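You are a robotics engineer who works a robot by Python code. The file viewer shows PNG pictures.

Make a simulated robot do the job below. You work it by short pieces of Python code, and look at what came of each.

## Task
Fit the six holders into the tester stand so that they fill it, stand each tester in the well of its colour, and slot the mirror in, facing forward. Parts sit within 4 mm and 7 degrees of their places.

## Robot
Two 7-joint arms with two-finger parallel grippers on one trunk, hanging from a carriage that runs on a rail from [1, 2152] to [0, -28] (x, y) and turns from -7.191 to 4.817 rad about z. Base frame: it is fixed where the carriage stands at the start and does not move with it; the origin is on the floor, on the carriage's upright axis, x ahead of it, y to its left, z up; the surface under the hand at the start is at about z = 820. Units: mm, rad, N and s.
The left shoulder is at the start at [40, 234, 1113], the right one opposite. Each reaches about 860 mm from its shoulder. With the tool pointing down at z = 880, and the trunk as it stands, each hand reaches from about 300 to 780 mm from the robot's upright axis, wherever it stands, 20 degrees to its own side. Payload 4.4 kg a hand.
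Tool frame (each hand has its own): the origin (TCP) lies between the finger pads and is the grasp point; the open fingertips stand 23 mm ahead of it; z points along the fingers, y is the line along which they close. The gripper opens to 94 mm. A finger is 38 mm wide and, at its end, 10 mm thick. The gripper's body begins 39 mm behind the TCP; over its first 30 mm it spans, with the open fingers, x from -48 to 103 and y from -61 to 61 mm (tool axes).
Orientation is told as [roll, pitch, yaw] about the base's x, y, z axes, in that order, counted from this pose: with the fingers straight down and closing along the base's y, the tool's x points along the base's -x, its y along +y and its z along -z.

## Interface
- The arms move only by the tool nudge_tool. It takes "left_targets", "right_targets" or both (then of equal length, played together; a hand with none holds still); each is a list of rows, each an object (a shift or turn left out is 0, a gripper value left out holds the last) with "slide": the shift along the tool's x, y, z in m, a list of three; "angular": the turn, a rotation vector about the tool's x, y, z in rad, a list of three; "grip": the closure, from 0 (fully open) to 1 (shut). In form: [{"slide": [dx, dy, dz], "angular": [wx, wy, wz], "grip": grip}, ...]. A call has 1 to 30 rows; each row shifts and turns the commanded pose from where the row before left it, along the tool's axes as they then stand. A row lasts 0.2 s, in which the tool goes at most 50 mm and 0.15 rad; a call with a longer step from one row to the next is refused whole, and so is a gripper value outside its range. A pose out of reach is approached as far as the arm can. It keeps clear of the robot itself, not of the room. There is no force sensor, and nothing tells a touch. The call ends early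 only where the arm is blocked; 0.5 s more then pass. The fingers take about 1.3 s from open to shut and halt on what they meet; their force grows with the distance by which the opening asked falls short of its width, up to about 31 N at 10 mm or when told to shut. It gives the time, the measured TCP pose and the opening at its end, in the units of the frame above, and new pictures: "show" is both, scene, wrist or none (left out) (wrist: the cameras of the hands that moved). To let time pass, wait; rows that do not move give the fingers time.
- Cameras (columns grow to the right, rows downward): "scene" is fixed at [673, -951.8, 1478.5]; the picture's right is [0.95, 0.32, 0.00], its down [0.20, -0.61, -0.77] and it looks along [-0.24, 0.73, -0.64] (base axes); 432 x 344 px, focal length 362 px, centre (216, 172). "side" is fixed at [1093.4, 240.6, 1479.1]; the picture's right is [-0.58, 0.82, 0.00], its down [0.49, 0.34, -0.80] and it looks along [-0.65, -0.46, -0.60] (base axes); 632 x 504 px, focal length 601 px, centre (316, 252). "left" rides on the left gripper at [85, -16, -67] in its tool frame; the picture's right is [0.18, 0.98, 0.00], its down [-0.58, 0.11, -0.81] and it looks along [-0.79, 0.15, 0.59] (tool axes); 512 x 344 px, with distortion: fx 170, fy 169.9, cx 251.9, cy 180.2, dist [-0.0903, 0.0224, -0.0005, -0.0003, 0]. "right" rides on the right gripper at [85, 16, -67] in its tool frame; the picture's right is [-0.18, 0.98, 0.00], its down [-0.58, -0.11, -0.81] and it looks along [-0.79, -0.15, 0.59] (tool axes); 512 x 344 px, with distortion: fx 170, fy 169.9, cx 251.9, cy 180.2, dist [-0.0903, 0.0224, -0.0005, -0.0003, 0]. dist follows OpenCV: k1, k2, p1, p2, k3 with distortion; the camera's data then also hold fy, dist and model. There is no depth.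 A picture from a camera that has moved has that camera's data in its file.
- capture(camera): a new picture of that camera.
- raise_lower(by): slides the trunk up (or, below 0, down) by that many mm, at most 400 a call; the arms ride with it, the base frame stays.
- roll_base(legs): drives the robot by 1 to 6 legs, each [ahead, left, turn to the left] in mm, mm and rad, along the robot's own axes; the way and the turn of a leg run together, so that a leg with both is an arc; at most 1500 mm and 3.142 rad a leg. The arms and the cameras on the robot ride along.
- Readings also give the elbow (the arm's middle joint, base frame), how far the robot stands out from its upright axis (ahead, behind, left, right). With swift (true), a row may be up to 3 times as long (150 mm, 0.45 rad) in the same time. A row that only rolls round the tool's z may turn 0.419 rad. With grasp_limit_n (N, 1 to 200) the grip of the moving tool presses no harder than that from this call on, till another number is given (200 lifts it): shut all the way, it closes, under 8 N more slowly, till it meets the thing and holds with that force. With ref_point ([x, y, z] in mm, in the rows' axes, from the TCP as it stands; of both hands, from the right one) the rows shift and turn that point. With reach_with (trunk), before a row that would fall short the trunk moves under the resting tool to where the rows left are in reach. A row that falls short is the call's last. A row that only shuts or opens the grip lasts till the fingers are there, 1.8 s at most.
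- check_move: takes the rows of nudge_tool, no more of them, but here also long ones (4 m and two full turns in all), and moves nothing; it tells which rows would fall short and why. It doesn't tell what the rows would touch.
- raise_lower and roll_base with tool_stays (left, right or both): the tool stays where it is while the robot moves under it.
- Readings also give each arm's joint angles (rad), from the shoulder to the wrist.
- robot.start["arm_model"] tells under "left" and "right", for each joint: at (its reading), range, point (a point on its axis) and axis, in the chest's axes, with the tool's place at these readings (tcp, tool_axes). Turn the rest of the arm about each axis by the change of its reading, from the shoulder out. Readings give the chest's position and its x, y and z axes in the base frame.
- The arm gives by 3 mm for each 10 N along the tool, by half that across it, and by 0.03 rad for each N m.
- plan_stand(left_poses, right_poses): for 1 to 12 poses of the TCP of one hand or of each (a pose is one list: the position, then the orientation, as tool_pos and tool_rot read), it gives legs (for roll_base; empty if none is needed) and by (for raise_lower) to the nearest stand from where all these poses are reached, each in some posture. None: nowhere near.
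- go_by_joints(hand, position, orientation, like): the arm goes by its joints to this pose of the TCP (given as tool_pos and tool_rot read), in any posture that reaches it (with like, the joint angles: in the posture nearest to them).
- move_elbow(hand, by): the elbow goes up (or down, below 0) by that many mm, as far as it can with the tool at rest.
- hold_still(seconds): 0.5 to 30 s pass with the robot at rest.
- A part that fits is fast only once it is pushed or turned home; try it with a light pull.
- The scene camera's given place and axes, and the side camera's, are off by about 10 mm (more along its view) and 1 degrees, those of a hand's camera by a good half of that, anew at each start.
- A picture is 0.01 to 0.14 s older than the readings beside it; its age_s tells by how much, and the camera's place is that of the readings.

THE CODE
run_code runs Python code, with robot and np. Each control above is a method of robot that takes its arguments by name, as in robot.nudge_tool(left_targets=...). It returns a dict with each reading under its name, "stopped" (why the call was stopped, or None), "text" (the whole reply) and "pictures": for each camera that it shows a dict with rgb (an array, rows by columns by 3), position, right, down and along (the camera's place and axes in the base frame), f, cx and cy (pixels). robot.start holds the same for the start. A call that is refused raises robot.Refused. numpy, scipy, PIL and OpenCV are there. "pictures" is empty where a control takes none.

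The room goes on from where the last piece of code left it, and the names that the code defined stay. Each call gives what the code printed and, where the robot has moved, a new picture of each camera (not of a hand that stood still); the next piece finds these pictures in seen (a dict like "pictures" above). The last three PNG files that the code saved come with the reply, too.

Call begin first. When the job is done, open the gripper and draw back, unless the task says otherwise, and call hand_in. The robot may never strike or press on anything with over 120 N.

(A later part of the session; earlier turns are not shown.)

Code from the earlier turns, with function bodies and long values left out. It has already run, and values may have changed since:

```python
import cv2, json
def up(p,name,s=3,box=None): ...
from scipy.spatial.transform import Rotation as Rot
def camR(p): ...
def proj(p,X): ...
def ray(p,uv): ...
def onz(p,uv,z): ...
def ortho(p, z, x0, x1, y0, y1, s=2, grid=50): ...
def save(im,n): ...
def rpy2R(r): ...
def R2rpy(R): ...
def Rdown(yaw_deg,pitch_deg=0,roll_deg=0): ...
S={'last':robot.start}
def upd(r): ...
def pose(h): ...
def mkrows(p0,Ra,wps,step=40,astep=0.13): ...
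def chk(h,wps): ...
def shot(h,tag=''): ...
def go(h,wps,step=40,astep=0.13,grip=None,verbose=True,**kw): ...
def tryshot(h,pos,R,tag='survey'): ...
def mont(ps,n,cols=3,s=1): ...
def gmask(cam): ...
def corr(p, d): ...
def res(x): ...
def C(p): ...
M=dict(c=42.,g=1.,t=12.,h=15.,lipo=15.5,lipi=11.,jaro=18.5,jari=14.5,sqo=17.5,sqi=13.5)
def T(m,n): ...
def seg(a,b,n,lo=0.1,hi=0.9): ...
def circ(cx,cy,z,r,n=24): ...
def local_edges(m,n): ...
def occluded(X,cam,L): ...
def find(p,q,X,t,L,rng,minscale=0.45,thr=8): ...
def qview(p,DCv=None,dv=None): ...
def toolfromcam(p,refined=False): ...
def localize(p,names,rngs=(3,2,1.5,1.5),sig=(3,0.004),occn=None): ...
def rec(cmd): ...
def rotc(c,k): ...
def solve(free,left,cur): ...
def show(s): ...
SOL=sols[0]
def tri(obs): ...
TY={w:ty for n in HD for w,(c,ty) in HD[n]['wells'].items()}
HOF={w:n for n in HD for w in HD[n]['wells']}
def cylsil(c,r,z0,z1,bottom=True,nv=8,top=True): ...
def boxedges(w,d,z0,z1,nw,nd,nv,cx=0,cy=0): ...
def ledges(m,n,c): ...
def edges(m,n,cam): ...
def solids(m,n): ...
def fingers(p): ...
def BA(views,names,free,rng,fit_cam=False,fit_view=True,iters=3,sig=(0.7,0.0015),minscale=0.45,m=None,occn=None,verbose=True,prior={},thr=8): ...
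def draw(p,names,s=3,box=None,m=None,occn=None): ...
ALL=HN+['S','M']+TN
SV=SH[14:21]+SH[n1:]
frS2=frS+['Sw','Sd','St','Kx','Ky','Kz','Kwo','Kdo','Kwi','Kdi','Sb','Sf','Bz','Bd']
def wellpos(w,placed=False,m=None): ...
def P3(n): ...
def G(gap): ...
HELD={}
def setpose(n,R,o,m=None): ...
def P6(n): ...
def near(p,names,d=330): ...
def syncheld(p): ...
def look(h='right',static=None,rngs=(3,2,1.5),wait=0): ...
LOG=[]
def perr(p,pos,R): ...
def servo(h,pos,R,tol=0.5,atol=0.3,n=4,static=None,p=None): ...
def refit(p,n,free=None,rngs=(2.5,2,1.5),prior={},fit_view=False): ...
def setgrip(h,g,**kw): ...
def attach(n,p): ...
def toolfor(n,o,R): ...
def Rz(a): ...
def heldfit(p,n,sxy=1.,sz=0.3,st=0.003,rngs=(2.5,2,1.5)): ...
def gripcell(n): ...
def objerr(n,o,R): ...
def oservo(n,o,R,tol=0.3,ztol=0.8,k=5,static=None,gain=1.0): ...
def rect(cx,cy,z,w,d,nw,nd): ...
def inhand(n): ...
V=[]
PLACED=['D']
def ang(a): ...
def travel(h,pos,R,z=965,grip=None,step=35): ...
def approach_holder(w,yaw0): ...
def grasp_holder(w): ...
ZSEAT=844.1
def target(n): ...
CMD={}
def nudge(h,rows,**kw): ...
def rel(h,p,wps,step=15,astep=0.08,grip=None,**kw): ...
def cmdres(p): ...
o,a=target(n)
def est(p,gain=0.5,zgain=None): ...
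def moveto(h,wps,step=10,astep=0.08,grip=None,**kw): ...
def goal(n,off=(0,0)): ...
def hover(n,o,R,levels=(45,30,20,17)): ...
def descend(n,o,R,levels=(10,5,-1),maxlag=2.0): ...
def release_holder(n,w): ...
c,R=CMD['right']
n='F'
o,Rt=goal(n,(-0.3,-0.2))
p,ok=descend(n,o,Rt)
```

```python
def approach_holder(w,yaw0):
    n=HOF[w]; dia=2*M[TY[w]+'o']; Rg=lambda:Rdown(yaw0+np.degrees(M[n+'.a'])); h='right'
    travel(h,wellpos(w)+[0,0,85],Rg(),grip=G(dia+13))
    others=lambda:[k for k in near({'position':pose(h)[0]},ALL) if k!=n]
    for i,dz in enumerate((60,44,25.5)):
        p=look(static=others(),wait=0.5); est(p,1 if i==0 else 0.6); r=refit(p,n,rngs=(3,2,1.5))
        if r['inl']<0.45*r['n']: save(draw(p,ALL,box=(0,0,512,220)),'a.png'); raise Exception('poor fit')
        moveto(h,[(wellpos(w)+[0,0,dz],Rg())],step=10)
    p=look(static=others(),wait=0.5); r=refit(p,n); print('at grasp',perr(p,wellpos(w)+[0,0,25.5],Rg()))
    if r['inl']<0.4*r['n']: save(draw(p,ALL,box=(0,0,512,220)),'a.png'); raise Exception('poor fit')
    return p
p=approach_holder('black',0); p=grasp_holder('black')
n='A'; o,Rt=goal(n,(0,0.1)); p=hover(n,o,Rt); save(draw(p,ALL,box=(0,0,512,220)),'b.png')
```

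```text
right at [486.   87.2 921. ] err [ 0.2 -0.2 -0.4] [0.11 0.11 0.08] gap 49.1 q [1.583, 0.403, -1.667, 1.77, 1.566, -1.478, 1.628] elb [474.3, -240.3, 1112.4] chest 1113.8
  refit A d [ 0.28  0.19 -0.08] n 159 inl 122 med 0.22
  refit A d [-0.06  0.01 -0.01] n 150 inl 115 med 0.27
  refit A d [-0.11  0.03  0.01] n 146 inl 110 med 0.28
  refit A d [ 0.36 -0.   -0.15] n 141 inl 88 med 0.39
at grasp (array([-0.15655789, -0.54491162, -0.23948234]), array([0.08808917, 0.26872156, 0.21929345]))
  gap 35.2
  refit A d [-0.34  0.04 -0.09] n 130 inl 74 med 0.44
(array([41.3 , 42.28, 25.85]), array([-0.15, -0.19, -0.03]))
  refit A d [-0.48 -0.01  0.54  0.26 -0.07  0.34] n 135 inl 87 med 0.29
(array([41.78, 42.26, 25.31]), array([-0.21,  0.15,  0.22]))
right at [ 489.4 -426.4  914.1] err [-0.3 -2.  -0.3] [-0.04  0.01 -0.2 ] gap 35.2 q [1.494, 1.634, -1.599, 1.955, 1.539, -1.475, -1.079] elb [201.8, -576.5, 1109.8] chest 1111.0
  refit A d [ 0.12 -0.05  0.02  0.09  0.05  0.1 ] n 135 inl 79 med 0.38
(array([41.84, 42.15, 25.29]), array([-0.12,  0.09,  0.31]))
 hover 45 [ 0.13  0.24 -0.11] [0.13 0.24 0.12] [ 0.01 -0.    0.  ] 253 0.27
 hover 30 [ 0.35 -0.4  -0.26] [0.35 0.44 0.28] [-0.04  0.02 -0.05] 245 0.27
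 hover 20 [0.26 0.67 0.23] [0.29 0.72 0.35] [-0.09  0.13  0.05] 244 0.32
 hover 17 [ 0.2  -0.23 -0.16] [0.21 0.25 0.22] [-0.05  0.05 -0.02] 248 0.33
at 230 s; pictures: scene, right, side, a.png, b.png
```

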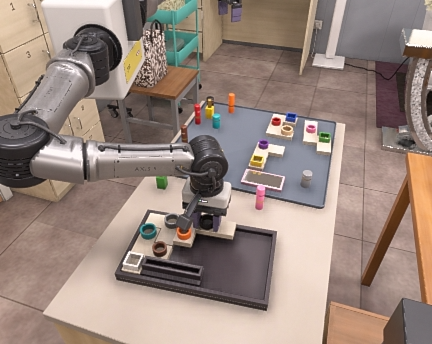

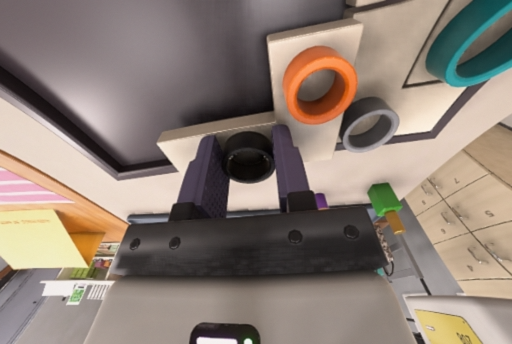

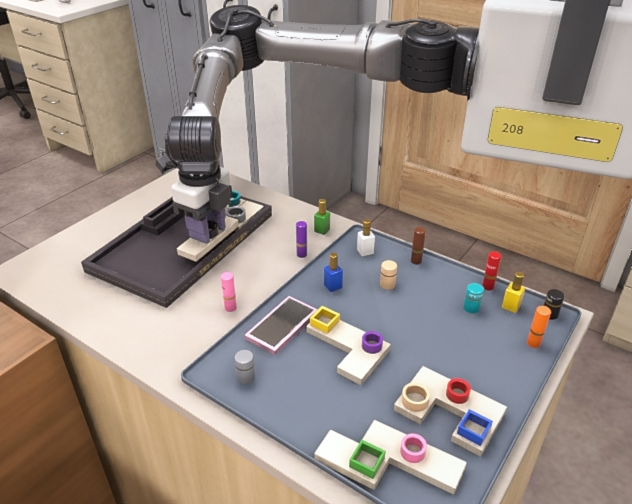

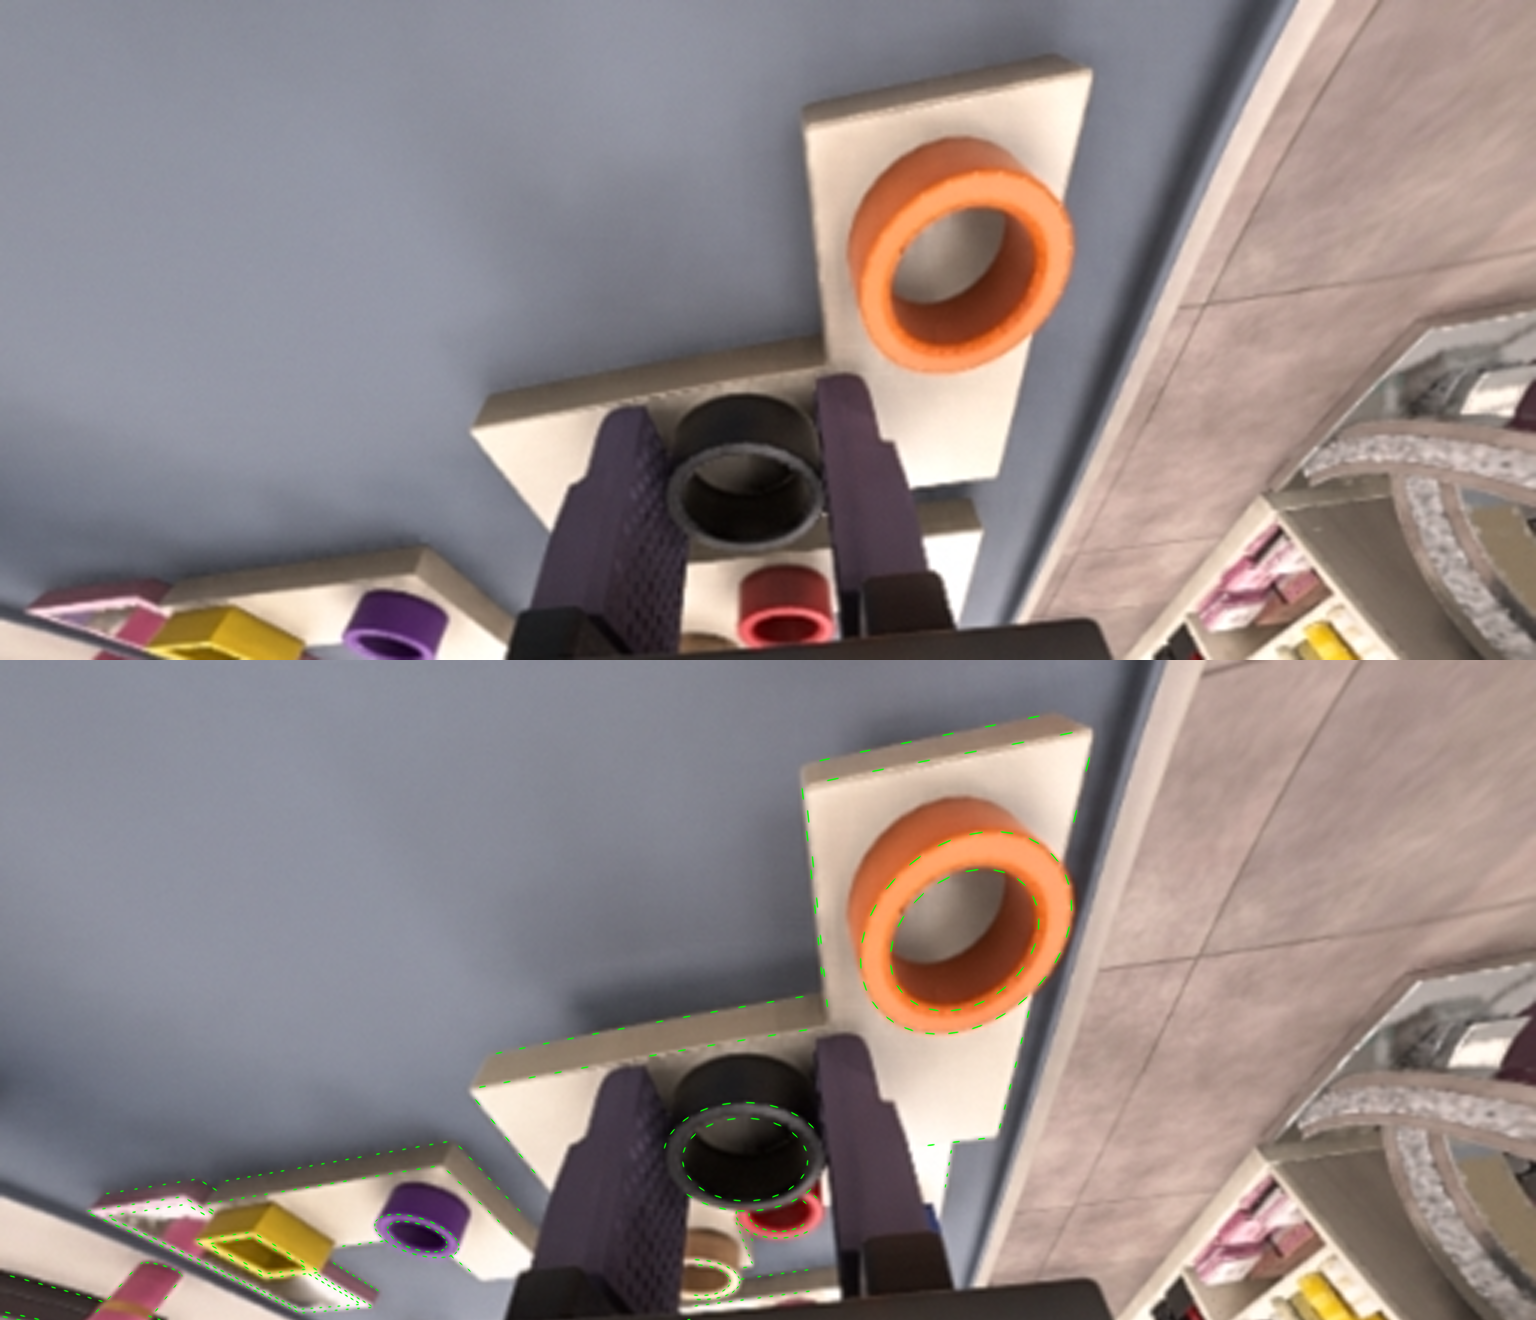

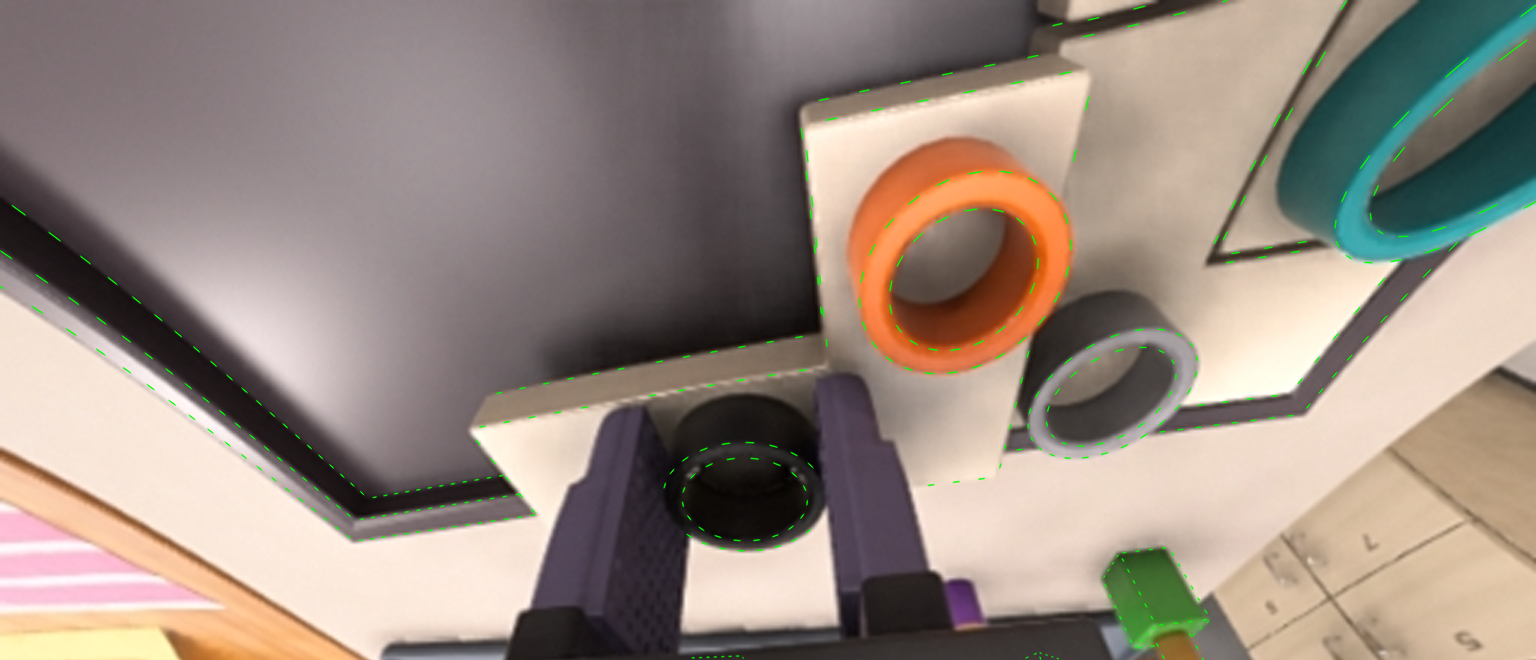

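```python
p,ok=descend(n,o,Rt)
if ok:
    release_holder(n,'black')
    import shutil; shutil.copy('b.png','c.png')
    p=approach_holder('green',0); p=grasp_holder('green')
    n='C'; o,Rt=goal(n,(0,0)); p=hover(n,o,Rt); save(draw(p,ALL,box=(0,0,512,220)),'b.png')
```

```text
refit A d [ 0.03  0.08 -0.1  -0.1   0.12  0.06] n 137 inl 82 med 0.33
 level 10 rigid [ 0.11 -0.51 -0.24] [0.06 0.15 0.12] seen [ 0.21 -0.49 -0.3 ] [0.22 0.5  0.44] [0.18 0.21 0.02]
  refit A d [ 0.11  0.18 -0.42 -0.12  0.34  0.  ] n 137 inl 86 med 0.33
 level 5 rigid [ 0.07 -0.02 -0.58] [0.02 0.11 0.01] seen [ 0.26  0.09 -0.8 ] [0.28 0.15 0.96] [ 0.36  0.11 -0.1 ]
  refit A d [ 0.02  0.1  -0.14 -0.11  0.16  0.02] n 135 inl 85 med 0.25
 level -1 rigid [-0.44 -0.11  0.53] [-0.18 -0.   -0.08] seen [-0.35 -0.07  0.47] [0.46 0.24 0.49] [-0.01  0.02 -0.19]
  gap 43.8
placed A [[-0.04, 0.74, -0.41], [0.14, 0.74, -0.41], [0.14, 0.56, -0.41], [0.14, 0.38, -0.41]]
right at [708.4  41.3 920.9] err [-0.2 -0.1 -0.5] [-0.13  0.16 -0.02] gap 45.8 q [1.501, 0.253, -1.508, 0.85, 1.491, -1.566, 0.77] elb [472.2, -180.6, 1091.4] chest 1112.7
  refit C d [-0.73  0.76  0.08] n 151 inl 101 med 0.33
  refit C d [ 0.92 -0.48 -0.12] n 148 inl 107 med 0.36
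no edges
no edges
no edges
  refit C d [-0.66  0.85 -0.02] n 147 inl 107 med 0.26
no edges
no edges
no edges
  refit C d [0.47 0.08 0.11] n 134 inl 96 med 0.27
at grasp (array([ 0.28005733,  0.2383642 , -0.39773308]), array([0.11881025, 0.0129567 , 0.09753194]))
  gap 32.2
no edges
no edges
no edges
  refit C d [-0.52  1.    0.01] n 127 inl 74 med 0.35
(array([42.19, 42.3 , 25.64]), array([-0.12, -0.01, -0.09]))
  refit C d [-0.15  0.34  0.19 -0.05  0.02 -0.09] n 126 inl 93 med 0.23
(array([42.31, 42.65, 25.44]), array([-0.1 , -0.1 , -0.14]))
right at [ 496.  -509.1  916.1] err [-0.6 -0.8  1.7] [-0.11  0.09 -0.19] gap 32.2 q [1.407, 1.7, -1.51, 1.768, 1.571, -1.468, 1.805] elb [178.6, -583.1, 1112.0] chest 1106.7
  refit C d [ 0.01  0.04 -0.08 -0.07  0.06 -0.06] n 130 inl 96 med 0.24
(array([42.35, 42.66, 25.52]), array([-0.04, -0.05, -0.21]))
 hover 45 [0.28 0.57 0.17] [0.38 0.85 0.2 ] [ 0.06 -0.01  0.24] 370 0.29
 hover 30 [0.65 0.23 0.56] [0.75 0.49 0.6 ] [0.06 0.05 0.22] 396 0.29
 hover 20 [ 0.92  0.59 -0.12] [1.03 0.88 0.19] [-0.06  0.03  0.25] 398 0.29
 hover 17 [ 1.03 -0.31 -0.07] [1.07 0.49 0.53] [ 0.15 -0.4  -0.15] 380 0.33
at 264 s; pictures: scene, right, side, c.png, a.png, b.png
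```

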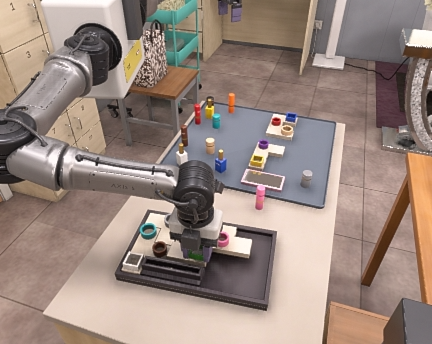

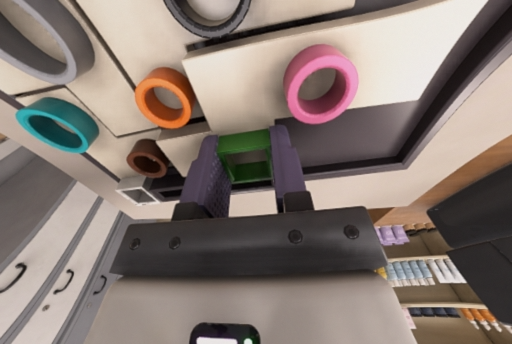

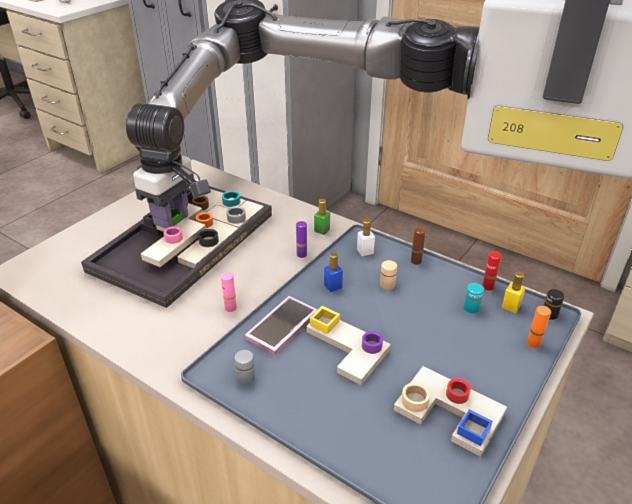

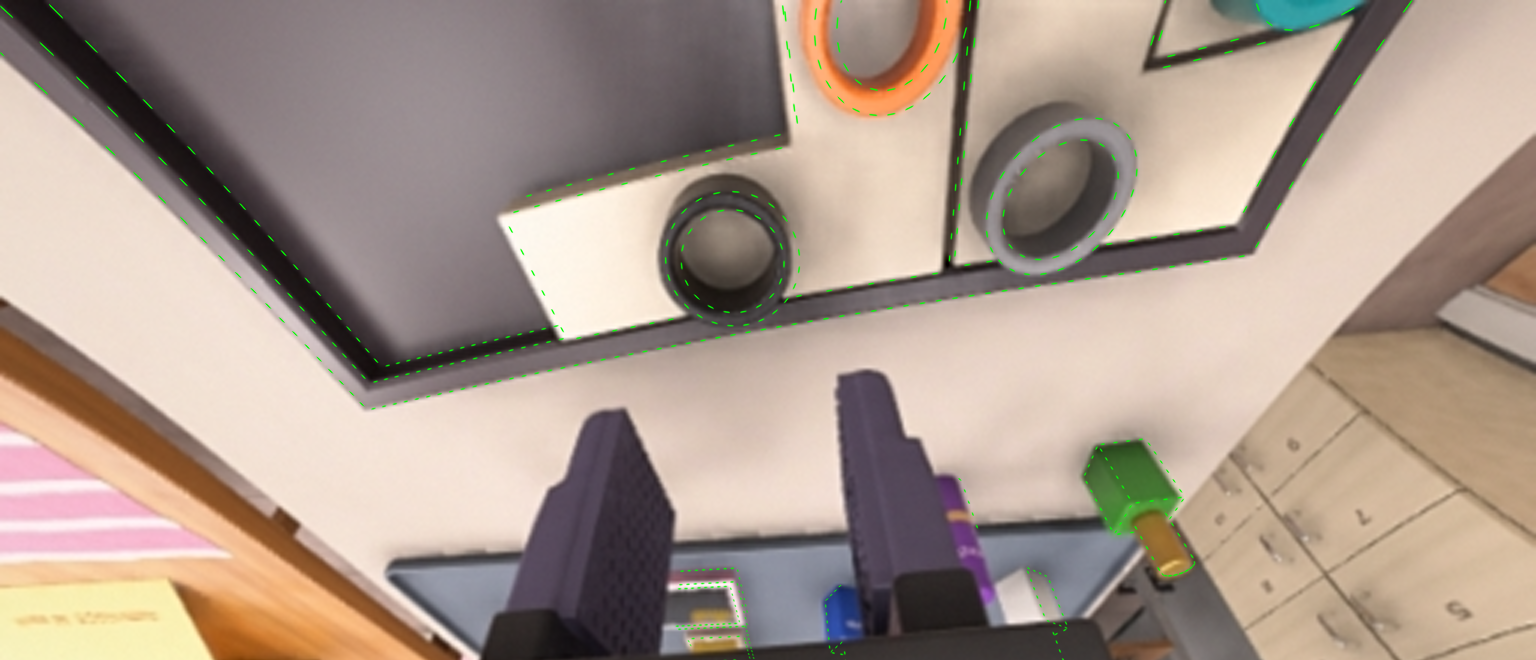

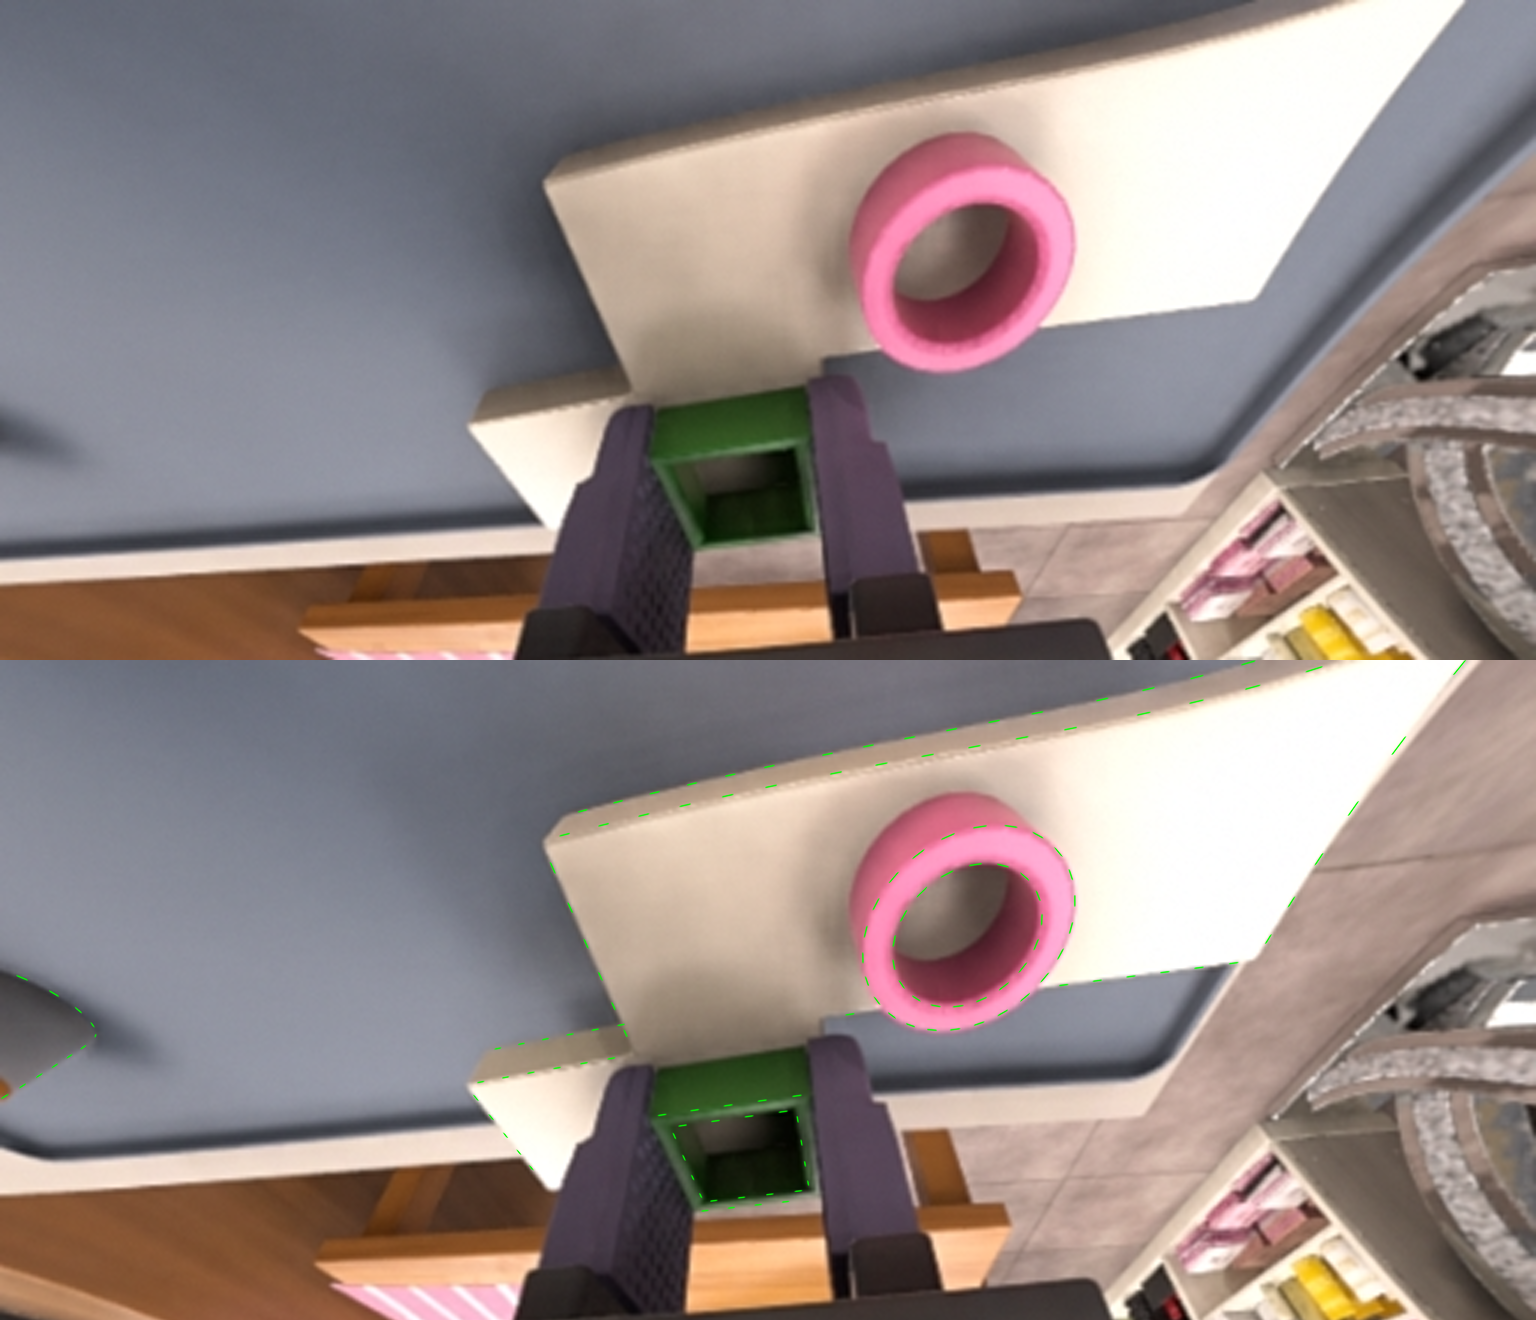

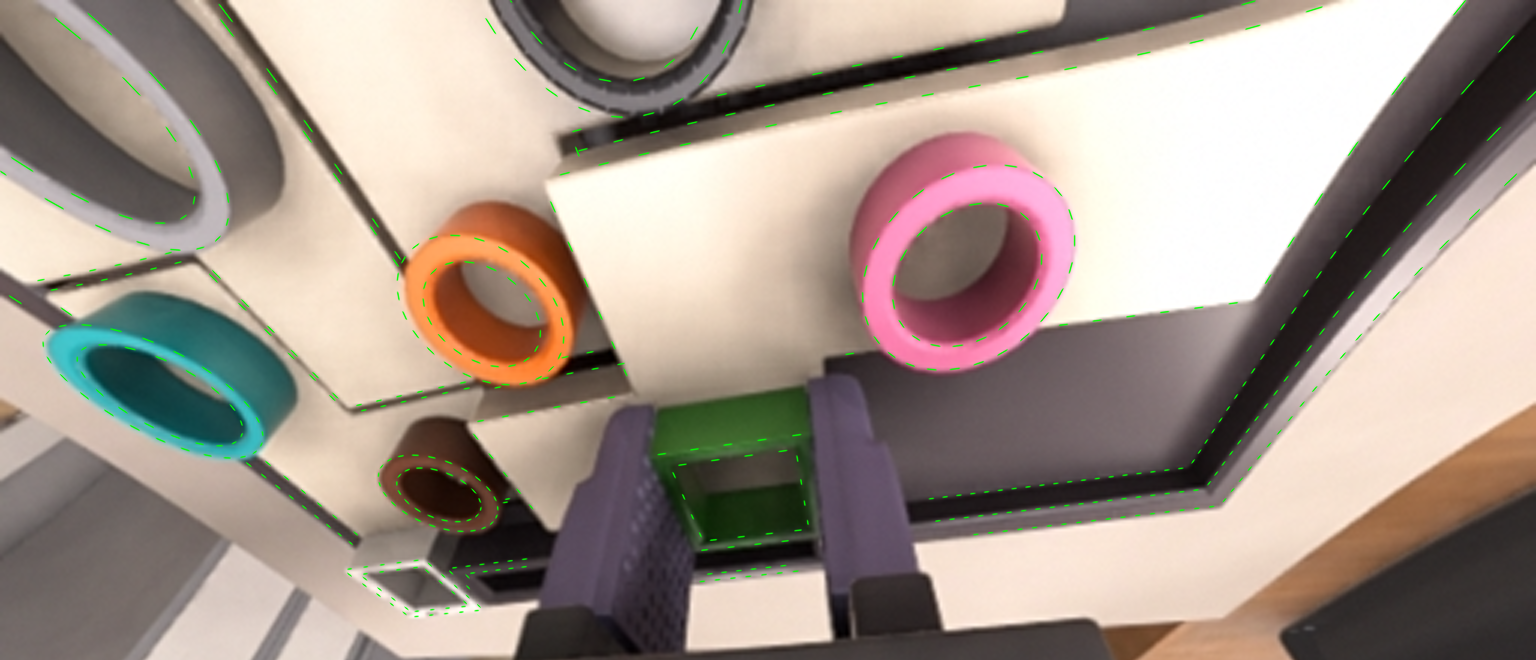

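```python
W=V[-2:]+LOG[-5:]
M['A.x']+=1.8
for p_ in W: p_['dv']=p_['dv']*0.5
def fitmulti(views,names,free,rngs=(3,2,1.5,1.5),**kw):
    for rng in rngs:
        # held things move with the view, so use them only as occluders per view
        for p_ in views:
            if p_['gap']<37 and HELD: syncheld(p_); BA([p_],names,[],rng,sig=(1.5,.002),occn=ALL,verbose=False)
        BA(views,names,free,rng,sig=(1.5,.002),occn=[k for k in ALL if k not in HELD],**kw)
fitmulti(W,['S','D','F','A'],P3('A'))
for k in 'DFA': print(k,objerr(k,*goal(k))[0].round(2).tolist())
p=look(wait=0.5); print(objerr('C',o+[0,0,17],Rt))
save(np.vstack([draw(V[-1],[k for k in ALL if k!='C'],box=(0,0,512,220)),draw(p,ALL,box=(0,0,512,220))]),'a.png')
```

```text
n 2939 med 0.294
n 2873 med 0.272
n 2839 med 0.258
n 2839 med 0.26
D [[-0.35, -0.71, -0.05], [-0.45, -0.71, -0.05], [-0.55, -0.71, -0.05], [-0.45, -0.81, -0.05]]
F [[-0.02, -0.29, 0.0], [-0.02, -0.16, 0.0], [-0.15, -0.29, 0.0]]
A [[1.79, 0.77, 0.0], [1.97, 0.77, 0.0], [1.97, 0.59, 0.0], [1.97, 0.41, 0.0]]
(array([[ 1.33218641, -0.30510213,  0.20150898],
       [ 1.3309132 , -0.47625646,  0.48017412],
       [ 1.33345962, -0.13394781, -0.07715616],
       [ 1.16273781, -0.13354941, -0.14287893],
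       [ 1.16401102,  0.03760492, -0.42154407]]), array([ 0.12444799, -0.37022765, -0.23319364]))
at 265 s; pictures: scene, side, a.png
```

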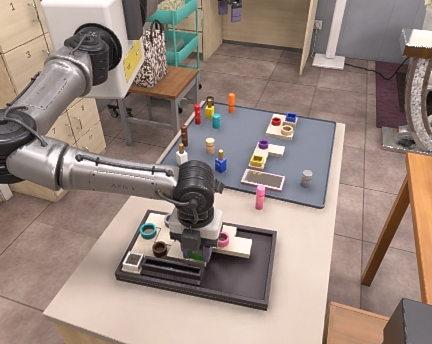

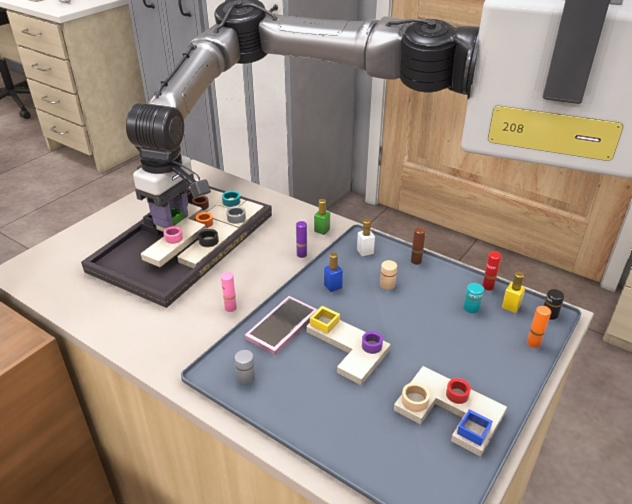

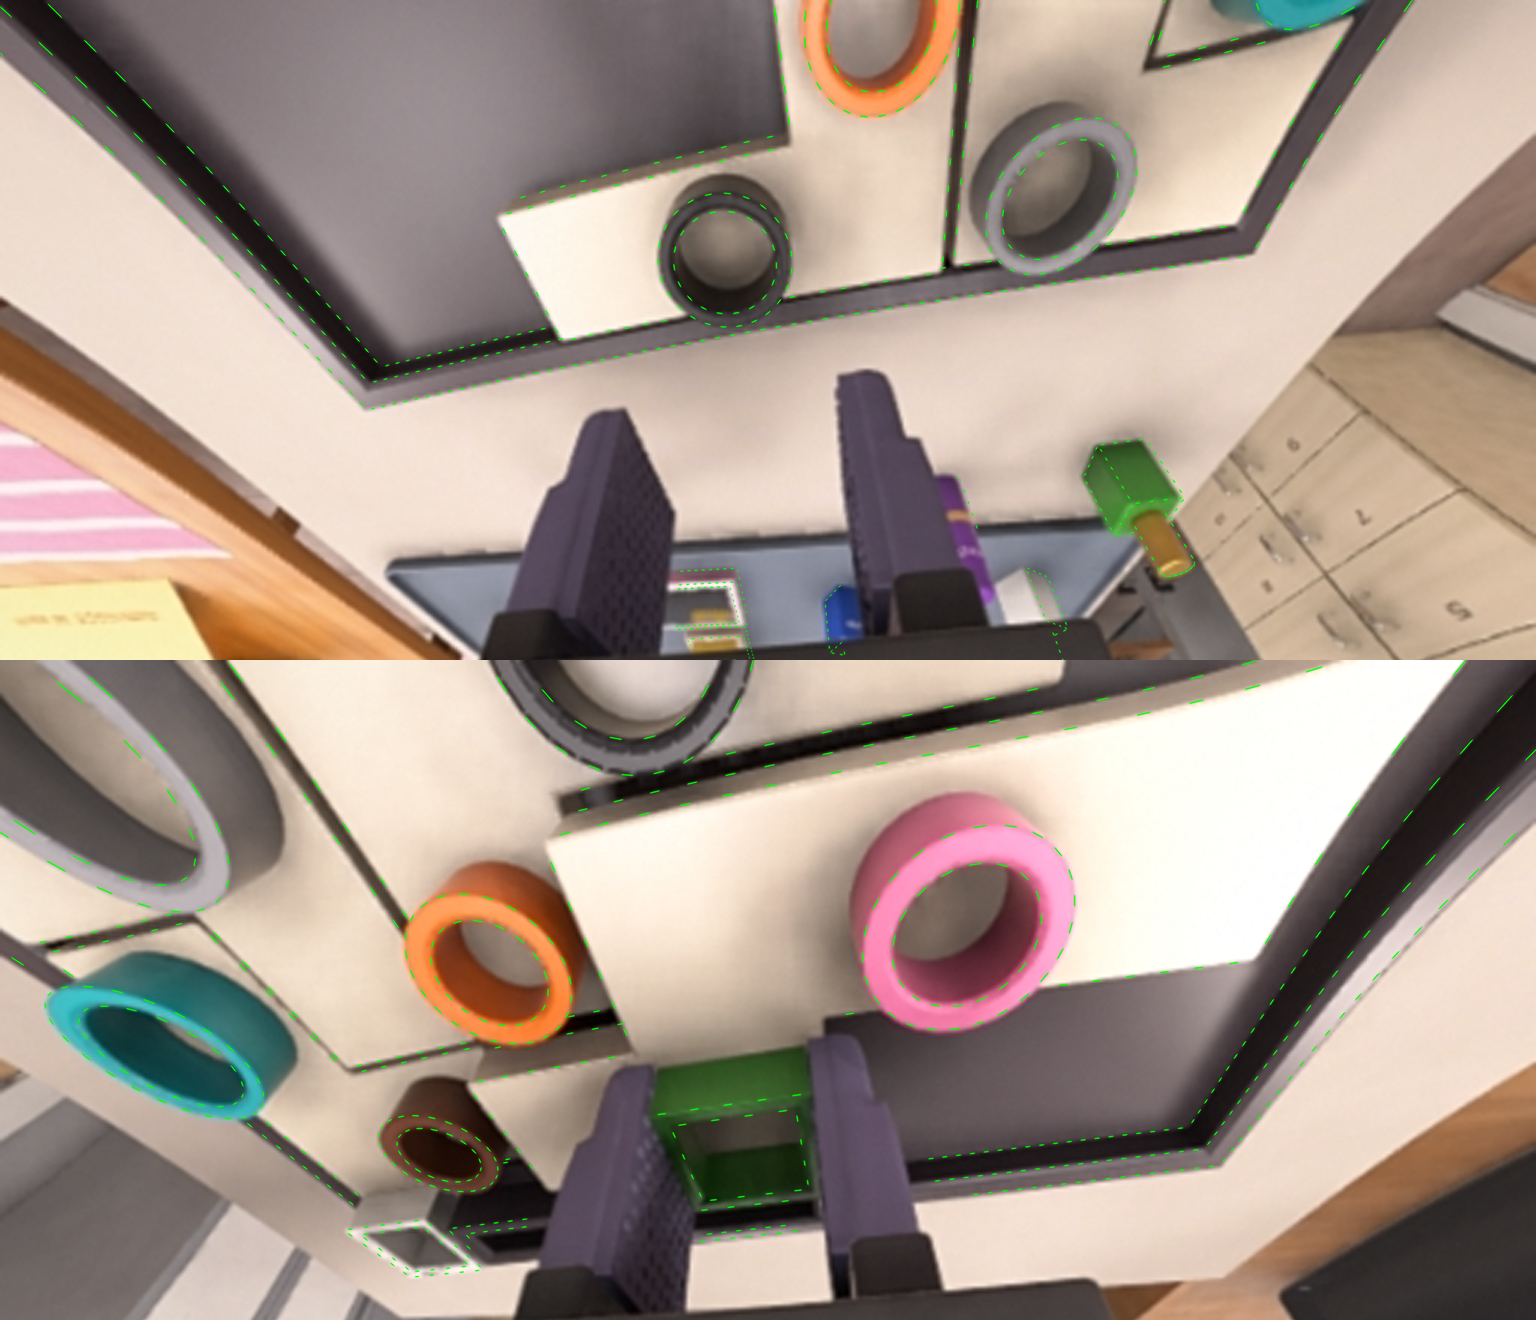

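```python
est(p,0.7)
o,Rt=goal('C',(1.9,0.1))
for dz in(17,15.5):
    moveto('right',[toolfor('C',o+[0,0,dz],Rt)],step=4); p=look(wait=0.5); est(p,0.6); e,a=objerr('C',o+[0,0,dz],Rt); print(e.mean(0).round(2),abs(e).max(0).round(2),a.round(2))
p,ok=descend('C',o,Rt,levels=(10,4))
if ok:
    o2,_=goal('C',(-1.2,0.1))
    moveto('right',[toolfor('C',o2+[0,0,4],Rt)],step=1.0); p=look(wait=0.5,static=['S','D','F'])
    print('C',objerr('C',*goal('C'))[0].mean(0).round(2))
    d=objerr('C',*goal('C'))[0].mean(0)[0]+1.4-objerr('A',*goal('A'))[0].mean(0)[0]
    if d<0: M['A.x']+=d
    refit(p,'A',rngs=(4,3,2,1.5)); print('A',objerr('A',*goal('A'))[0].round(2).tolist())
    save(draw(p,ALL,box=(0,0,512,220)),'a.png')
```

```text
[-0.05 -0.03 -0.12] [0.18 0.38 0.29] [-0.12  0.11 -0.3 ]
[-0.4   0.23  0.07] [0.47 0.51 0.24] [0.29 0.3  0.23]
  refit C d [ 0.03 -0.06  0.09  0.1  -0.16 -0.02] n 128 inl 93 med 0.24
 level 10 rigid [0.44 0.56 0.2 ] [ 0.08 -0.03  0.17] seen [0.49 0.45 0.34] [0.61 0.78 0.36] [-0.07 -0.04  0.28]
  refit C d [ 0.1  -0.09  0.01  0.21 -0.21 -0.02] n 109 inl 78 med 0.29
 level 4 rigid [0.32 0.56 0.33] [ 0.11 -0.03  0.18] seen [0.47 0.36 0.4 ] [0.65 0.82 0.44] [-0.1  -0.05  0.39]
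C [-1.43  0.74  4.21]
  refit A d [-0.6  -0.04 -0.15] n 75 inl 48 med 0.36
A [[-0.76, 0.97, 0.0], [-0.48, 0.97, 0.0], [-0.48, 0.68, 0.0], [-0.48, 0.4, 0.0]]
at 271 s; pictures: scene, right, side, a.png
```

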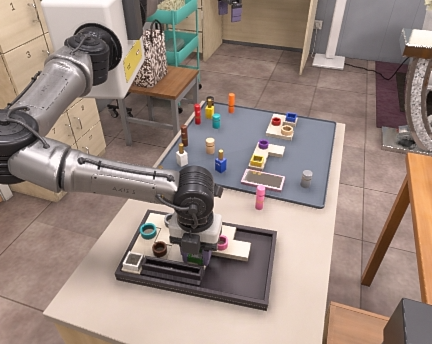

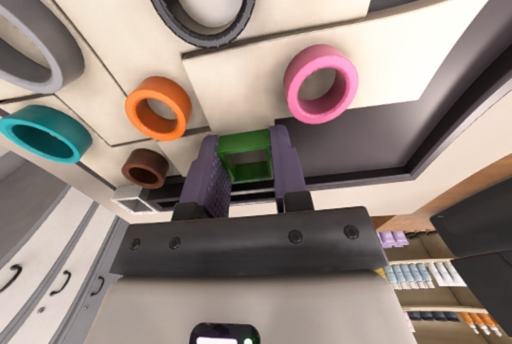

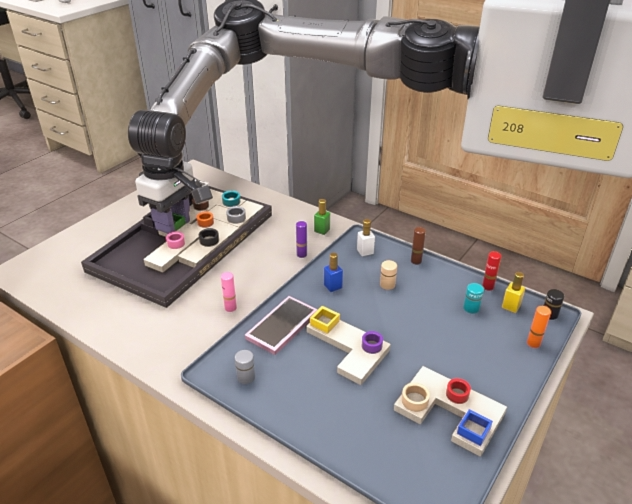

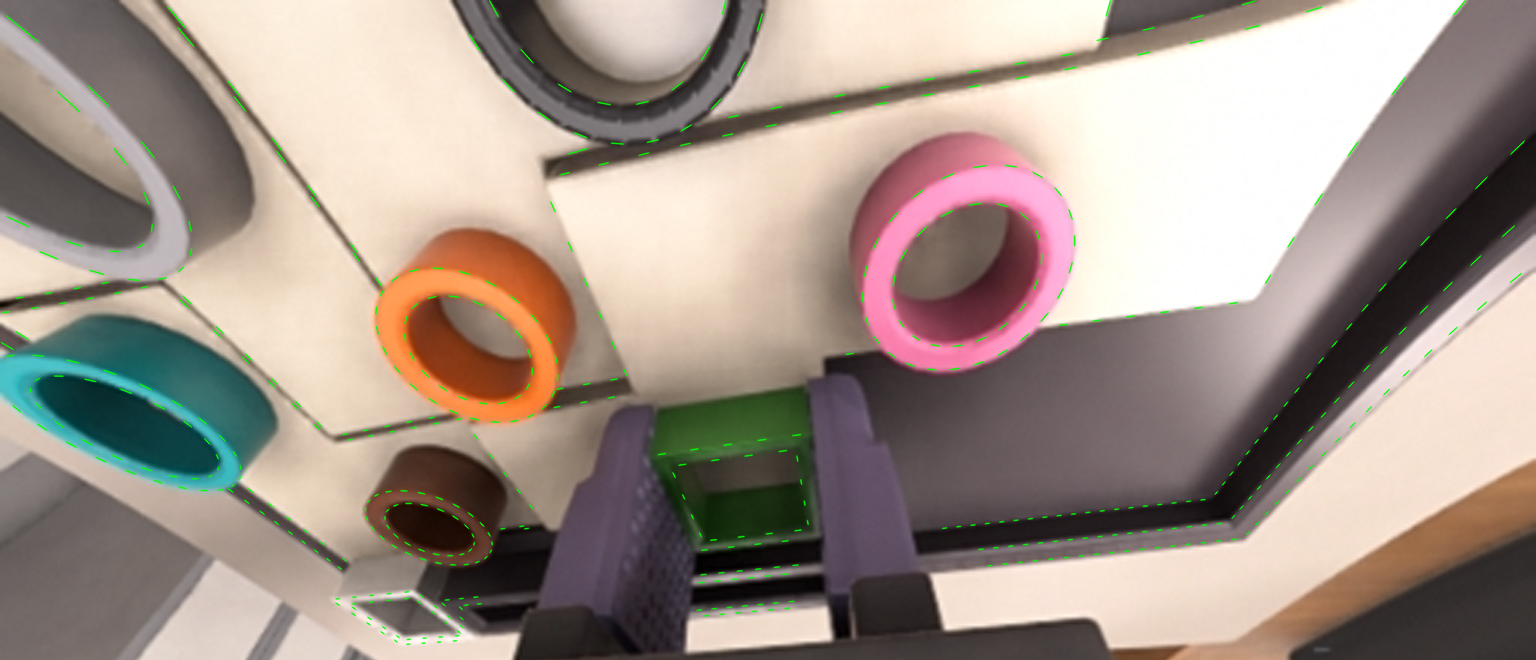

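```python
est(p,0.5)
o,Rt=goal('C',(-0.6,0.0))
p,ok=descend('C',o,Rt,levels=(2,-0.7))
def release_holder(n,w):
    setgrip('right',G(2*M[TY[w]+'o']+8)); del HELD[n]; M[n+'.rx']=M[n+'.ry']=0.; M[n+'.z']=ZSEAT
    p0=look(static=['S']+PLACED); refit(p0,n,rngs=(5,4,3,2,1.5))
    nudge('right',[{'slide':[0,0,-0.012]}]*3); p1=look(wait=0.5,static=['S']+PLACED); refit(p1,n,rngs=(4,3,2,1.5))
    nudge('right',[{'slide':[-0.012,0,-0.015]}]*2); p2=look(wait=0.5,static=['S']+PLACED)
    for rng in(3,2,1.5): BA([p1,p2],['S']+PLACED+[n],P3(n)+[n+'.z'],rng,sig=(1,.002),occn=ALL,verbose=False)
    print('placed',n,objerr(n,*goal(n))[0].round(2).tolist()); PLACED.append(n); M[n+'.z']=ZSEAT
    save(draw(p2,ALL,box=(0,0,512,220)),'b.png')
def survey_stand(poses,rngs=(3,2,1.5)):
    W=[]
    for pos,R in poses:
        travel('right',np.array(pos),R,z=max(pos[2],940)); W.append(look(static=['S']+PLACED,wait=0.5))
    for rng in rngs: BA(W,['S']+PLACED,sum([P3(k) for k in PLACED],[]),rng,sig=(1,.002),occn=ALL)
    for k in PLACED: print(k,objerr(k,*goal(k))[0][:,:2].round(1).tolist())
    save(np.vstack([draw(p,['S']+PLACED,box=(0,0,512,180)) for p in W]),'a.png'); return W
if ok:
    release_holder('C','green')
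    W=survey_stand([([510,-540,940],Rdown(-85,20)),([560,-480,940],Rdown(5,15)),([510,-440,940],Rdown(95,20))])
```

```text
refit C d [ 0.05 -0.11  0.02  0.22 -0.21 -0.09] n 112 inl 81 med 0.29
 level 2 rigid [ 0.31  0.27 -0.07] [-0.1  -0.02 -0.03] seen [ 0.41  0.05 -0.02] [0.5  0.27 0.13] [-0.31 -0.1   0.19]
  refit C d [ 0.07 -0.13  0.05  0.21 -0.22 -0.  ] n 107 inl 78 med 0.26
 level -0.7 rigid [ 0.43 -0.01  0.09] [ 0.02 -0.09 -0.08] seen [ 0.55 -0.23  0.22] [0.61 0.37 0.29] [-0.2  -0.1   0.13]
  gap 41.0
  refit C d [-0.49 -0.09 -0.05] n 119 inl 82 med 0.29
  refit C d [0.18 0.01 0.  ] n 137 inl 103 med 0.24
placed C [[-0.47, -0.07, -0.06], [-0.47, -0.01, -0.06], [-0.47, -0.13, -0.06], [-0.42, -0.13, -0.06], [-0.41, -0.18, -0.06]]
right at [ 511.1 -538.5  939.5] err [ 1.1  1.5 -0.5] [-0.12 -0.01  0.09] gap 41.0 q [1.367, 1.67, -1.45, 1.463, 1.946, -1.51, 1.51] elb [189.5, -583.2, 1117.1] chest 1112.9
right at [ 560.  -480.6  938.8] err [ 0.  -0.6 -1.2] [ 0.08 -0.33 -0.2 ] gap 41.0 q [1.354, 1.401, -1.37, 1.449, 1.593, -1.805, 0.225] elb [279.9, -545.2, 1104.2] chest 1117.0
right at [ 510.6 -441.   938.5] err [ 0.6 -1.  -1.5] [ 0.07 -0.1  -0.08] gap 41.0 q [1.253, 1.546, -1.319, 1.972, 1.25, -1.705, -0.984] elb [233.5, -565.5, 1109.4] chest 1117.0
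n 1839 med 0.207
n 1846 med 0.197
n 1829 med 0.188
D [[0.1, -0.7], [-0.0, -0.7], [-0.1, -0.7], [-0.0, -0.8]]
F [[0.4, -0.2], [0.4, -0.1], [0.3, -0.2]]
A [[-0.0, 0.8], [0.4, 0.8], [0.4, 0.3], [0.4, -0.2]]
C [[-0.0, -0.4], [-0.0, -0.4], [-0.0, -0.3], [-0.1, -0.3], [-0.1, -0.2]]
at 288 s; pictures: scene, right, side, b.png, a.png
```

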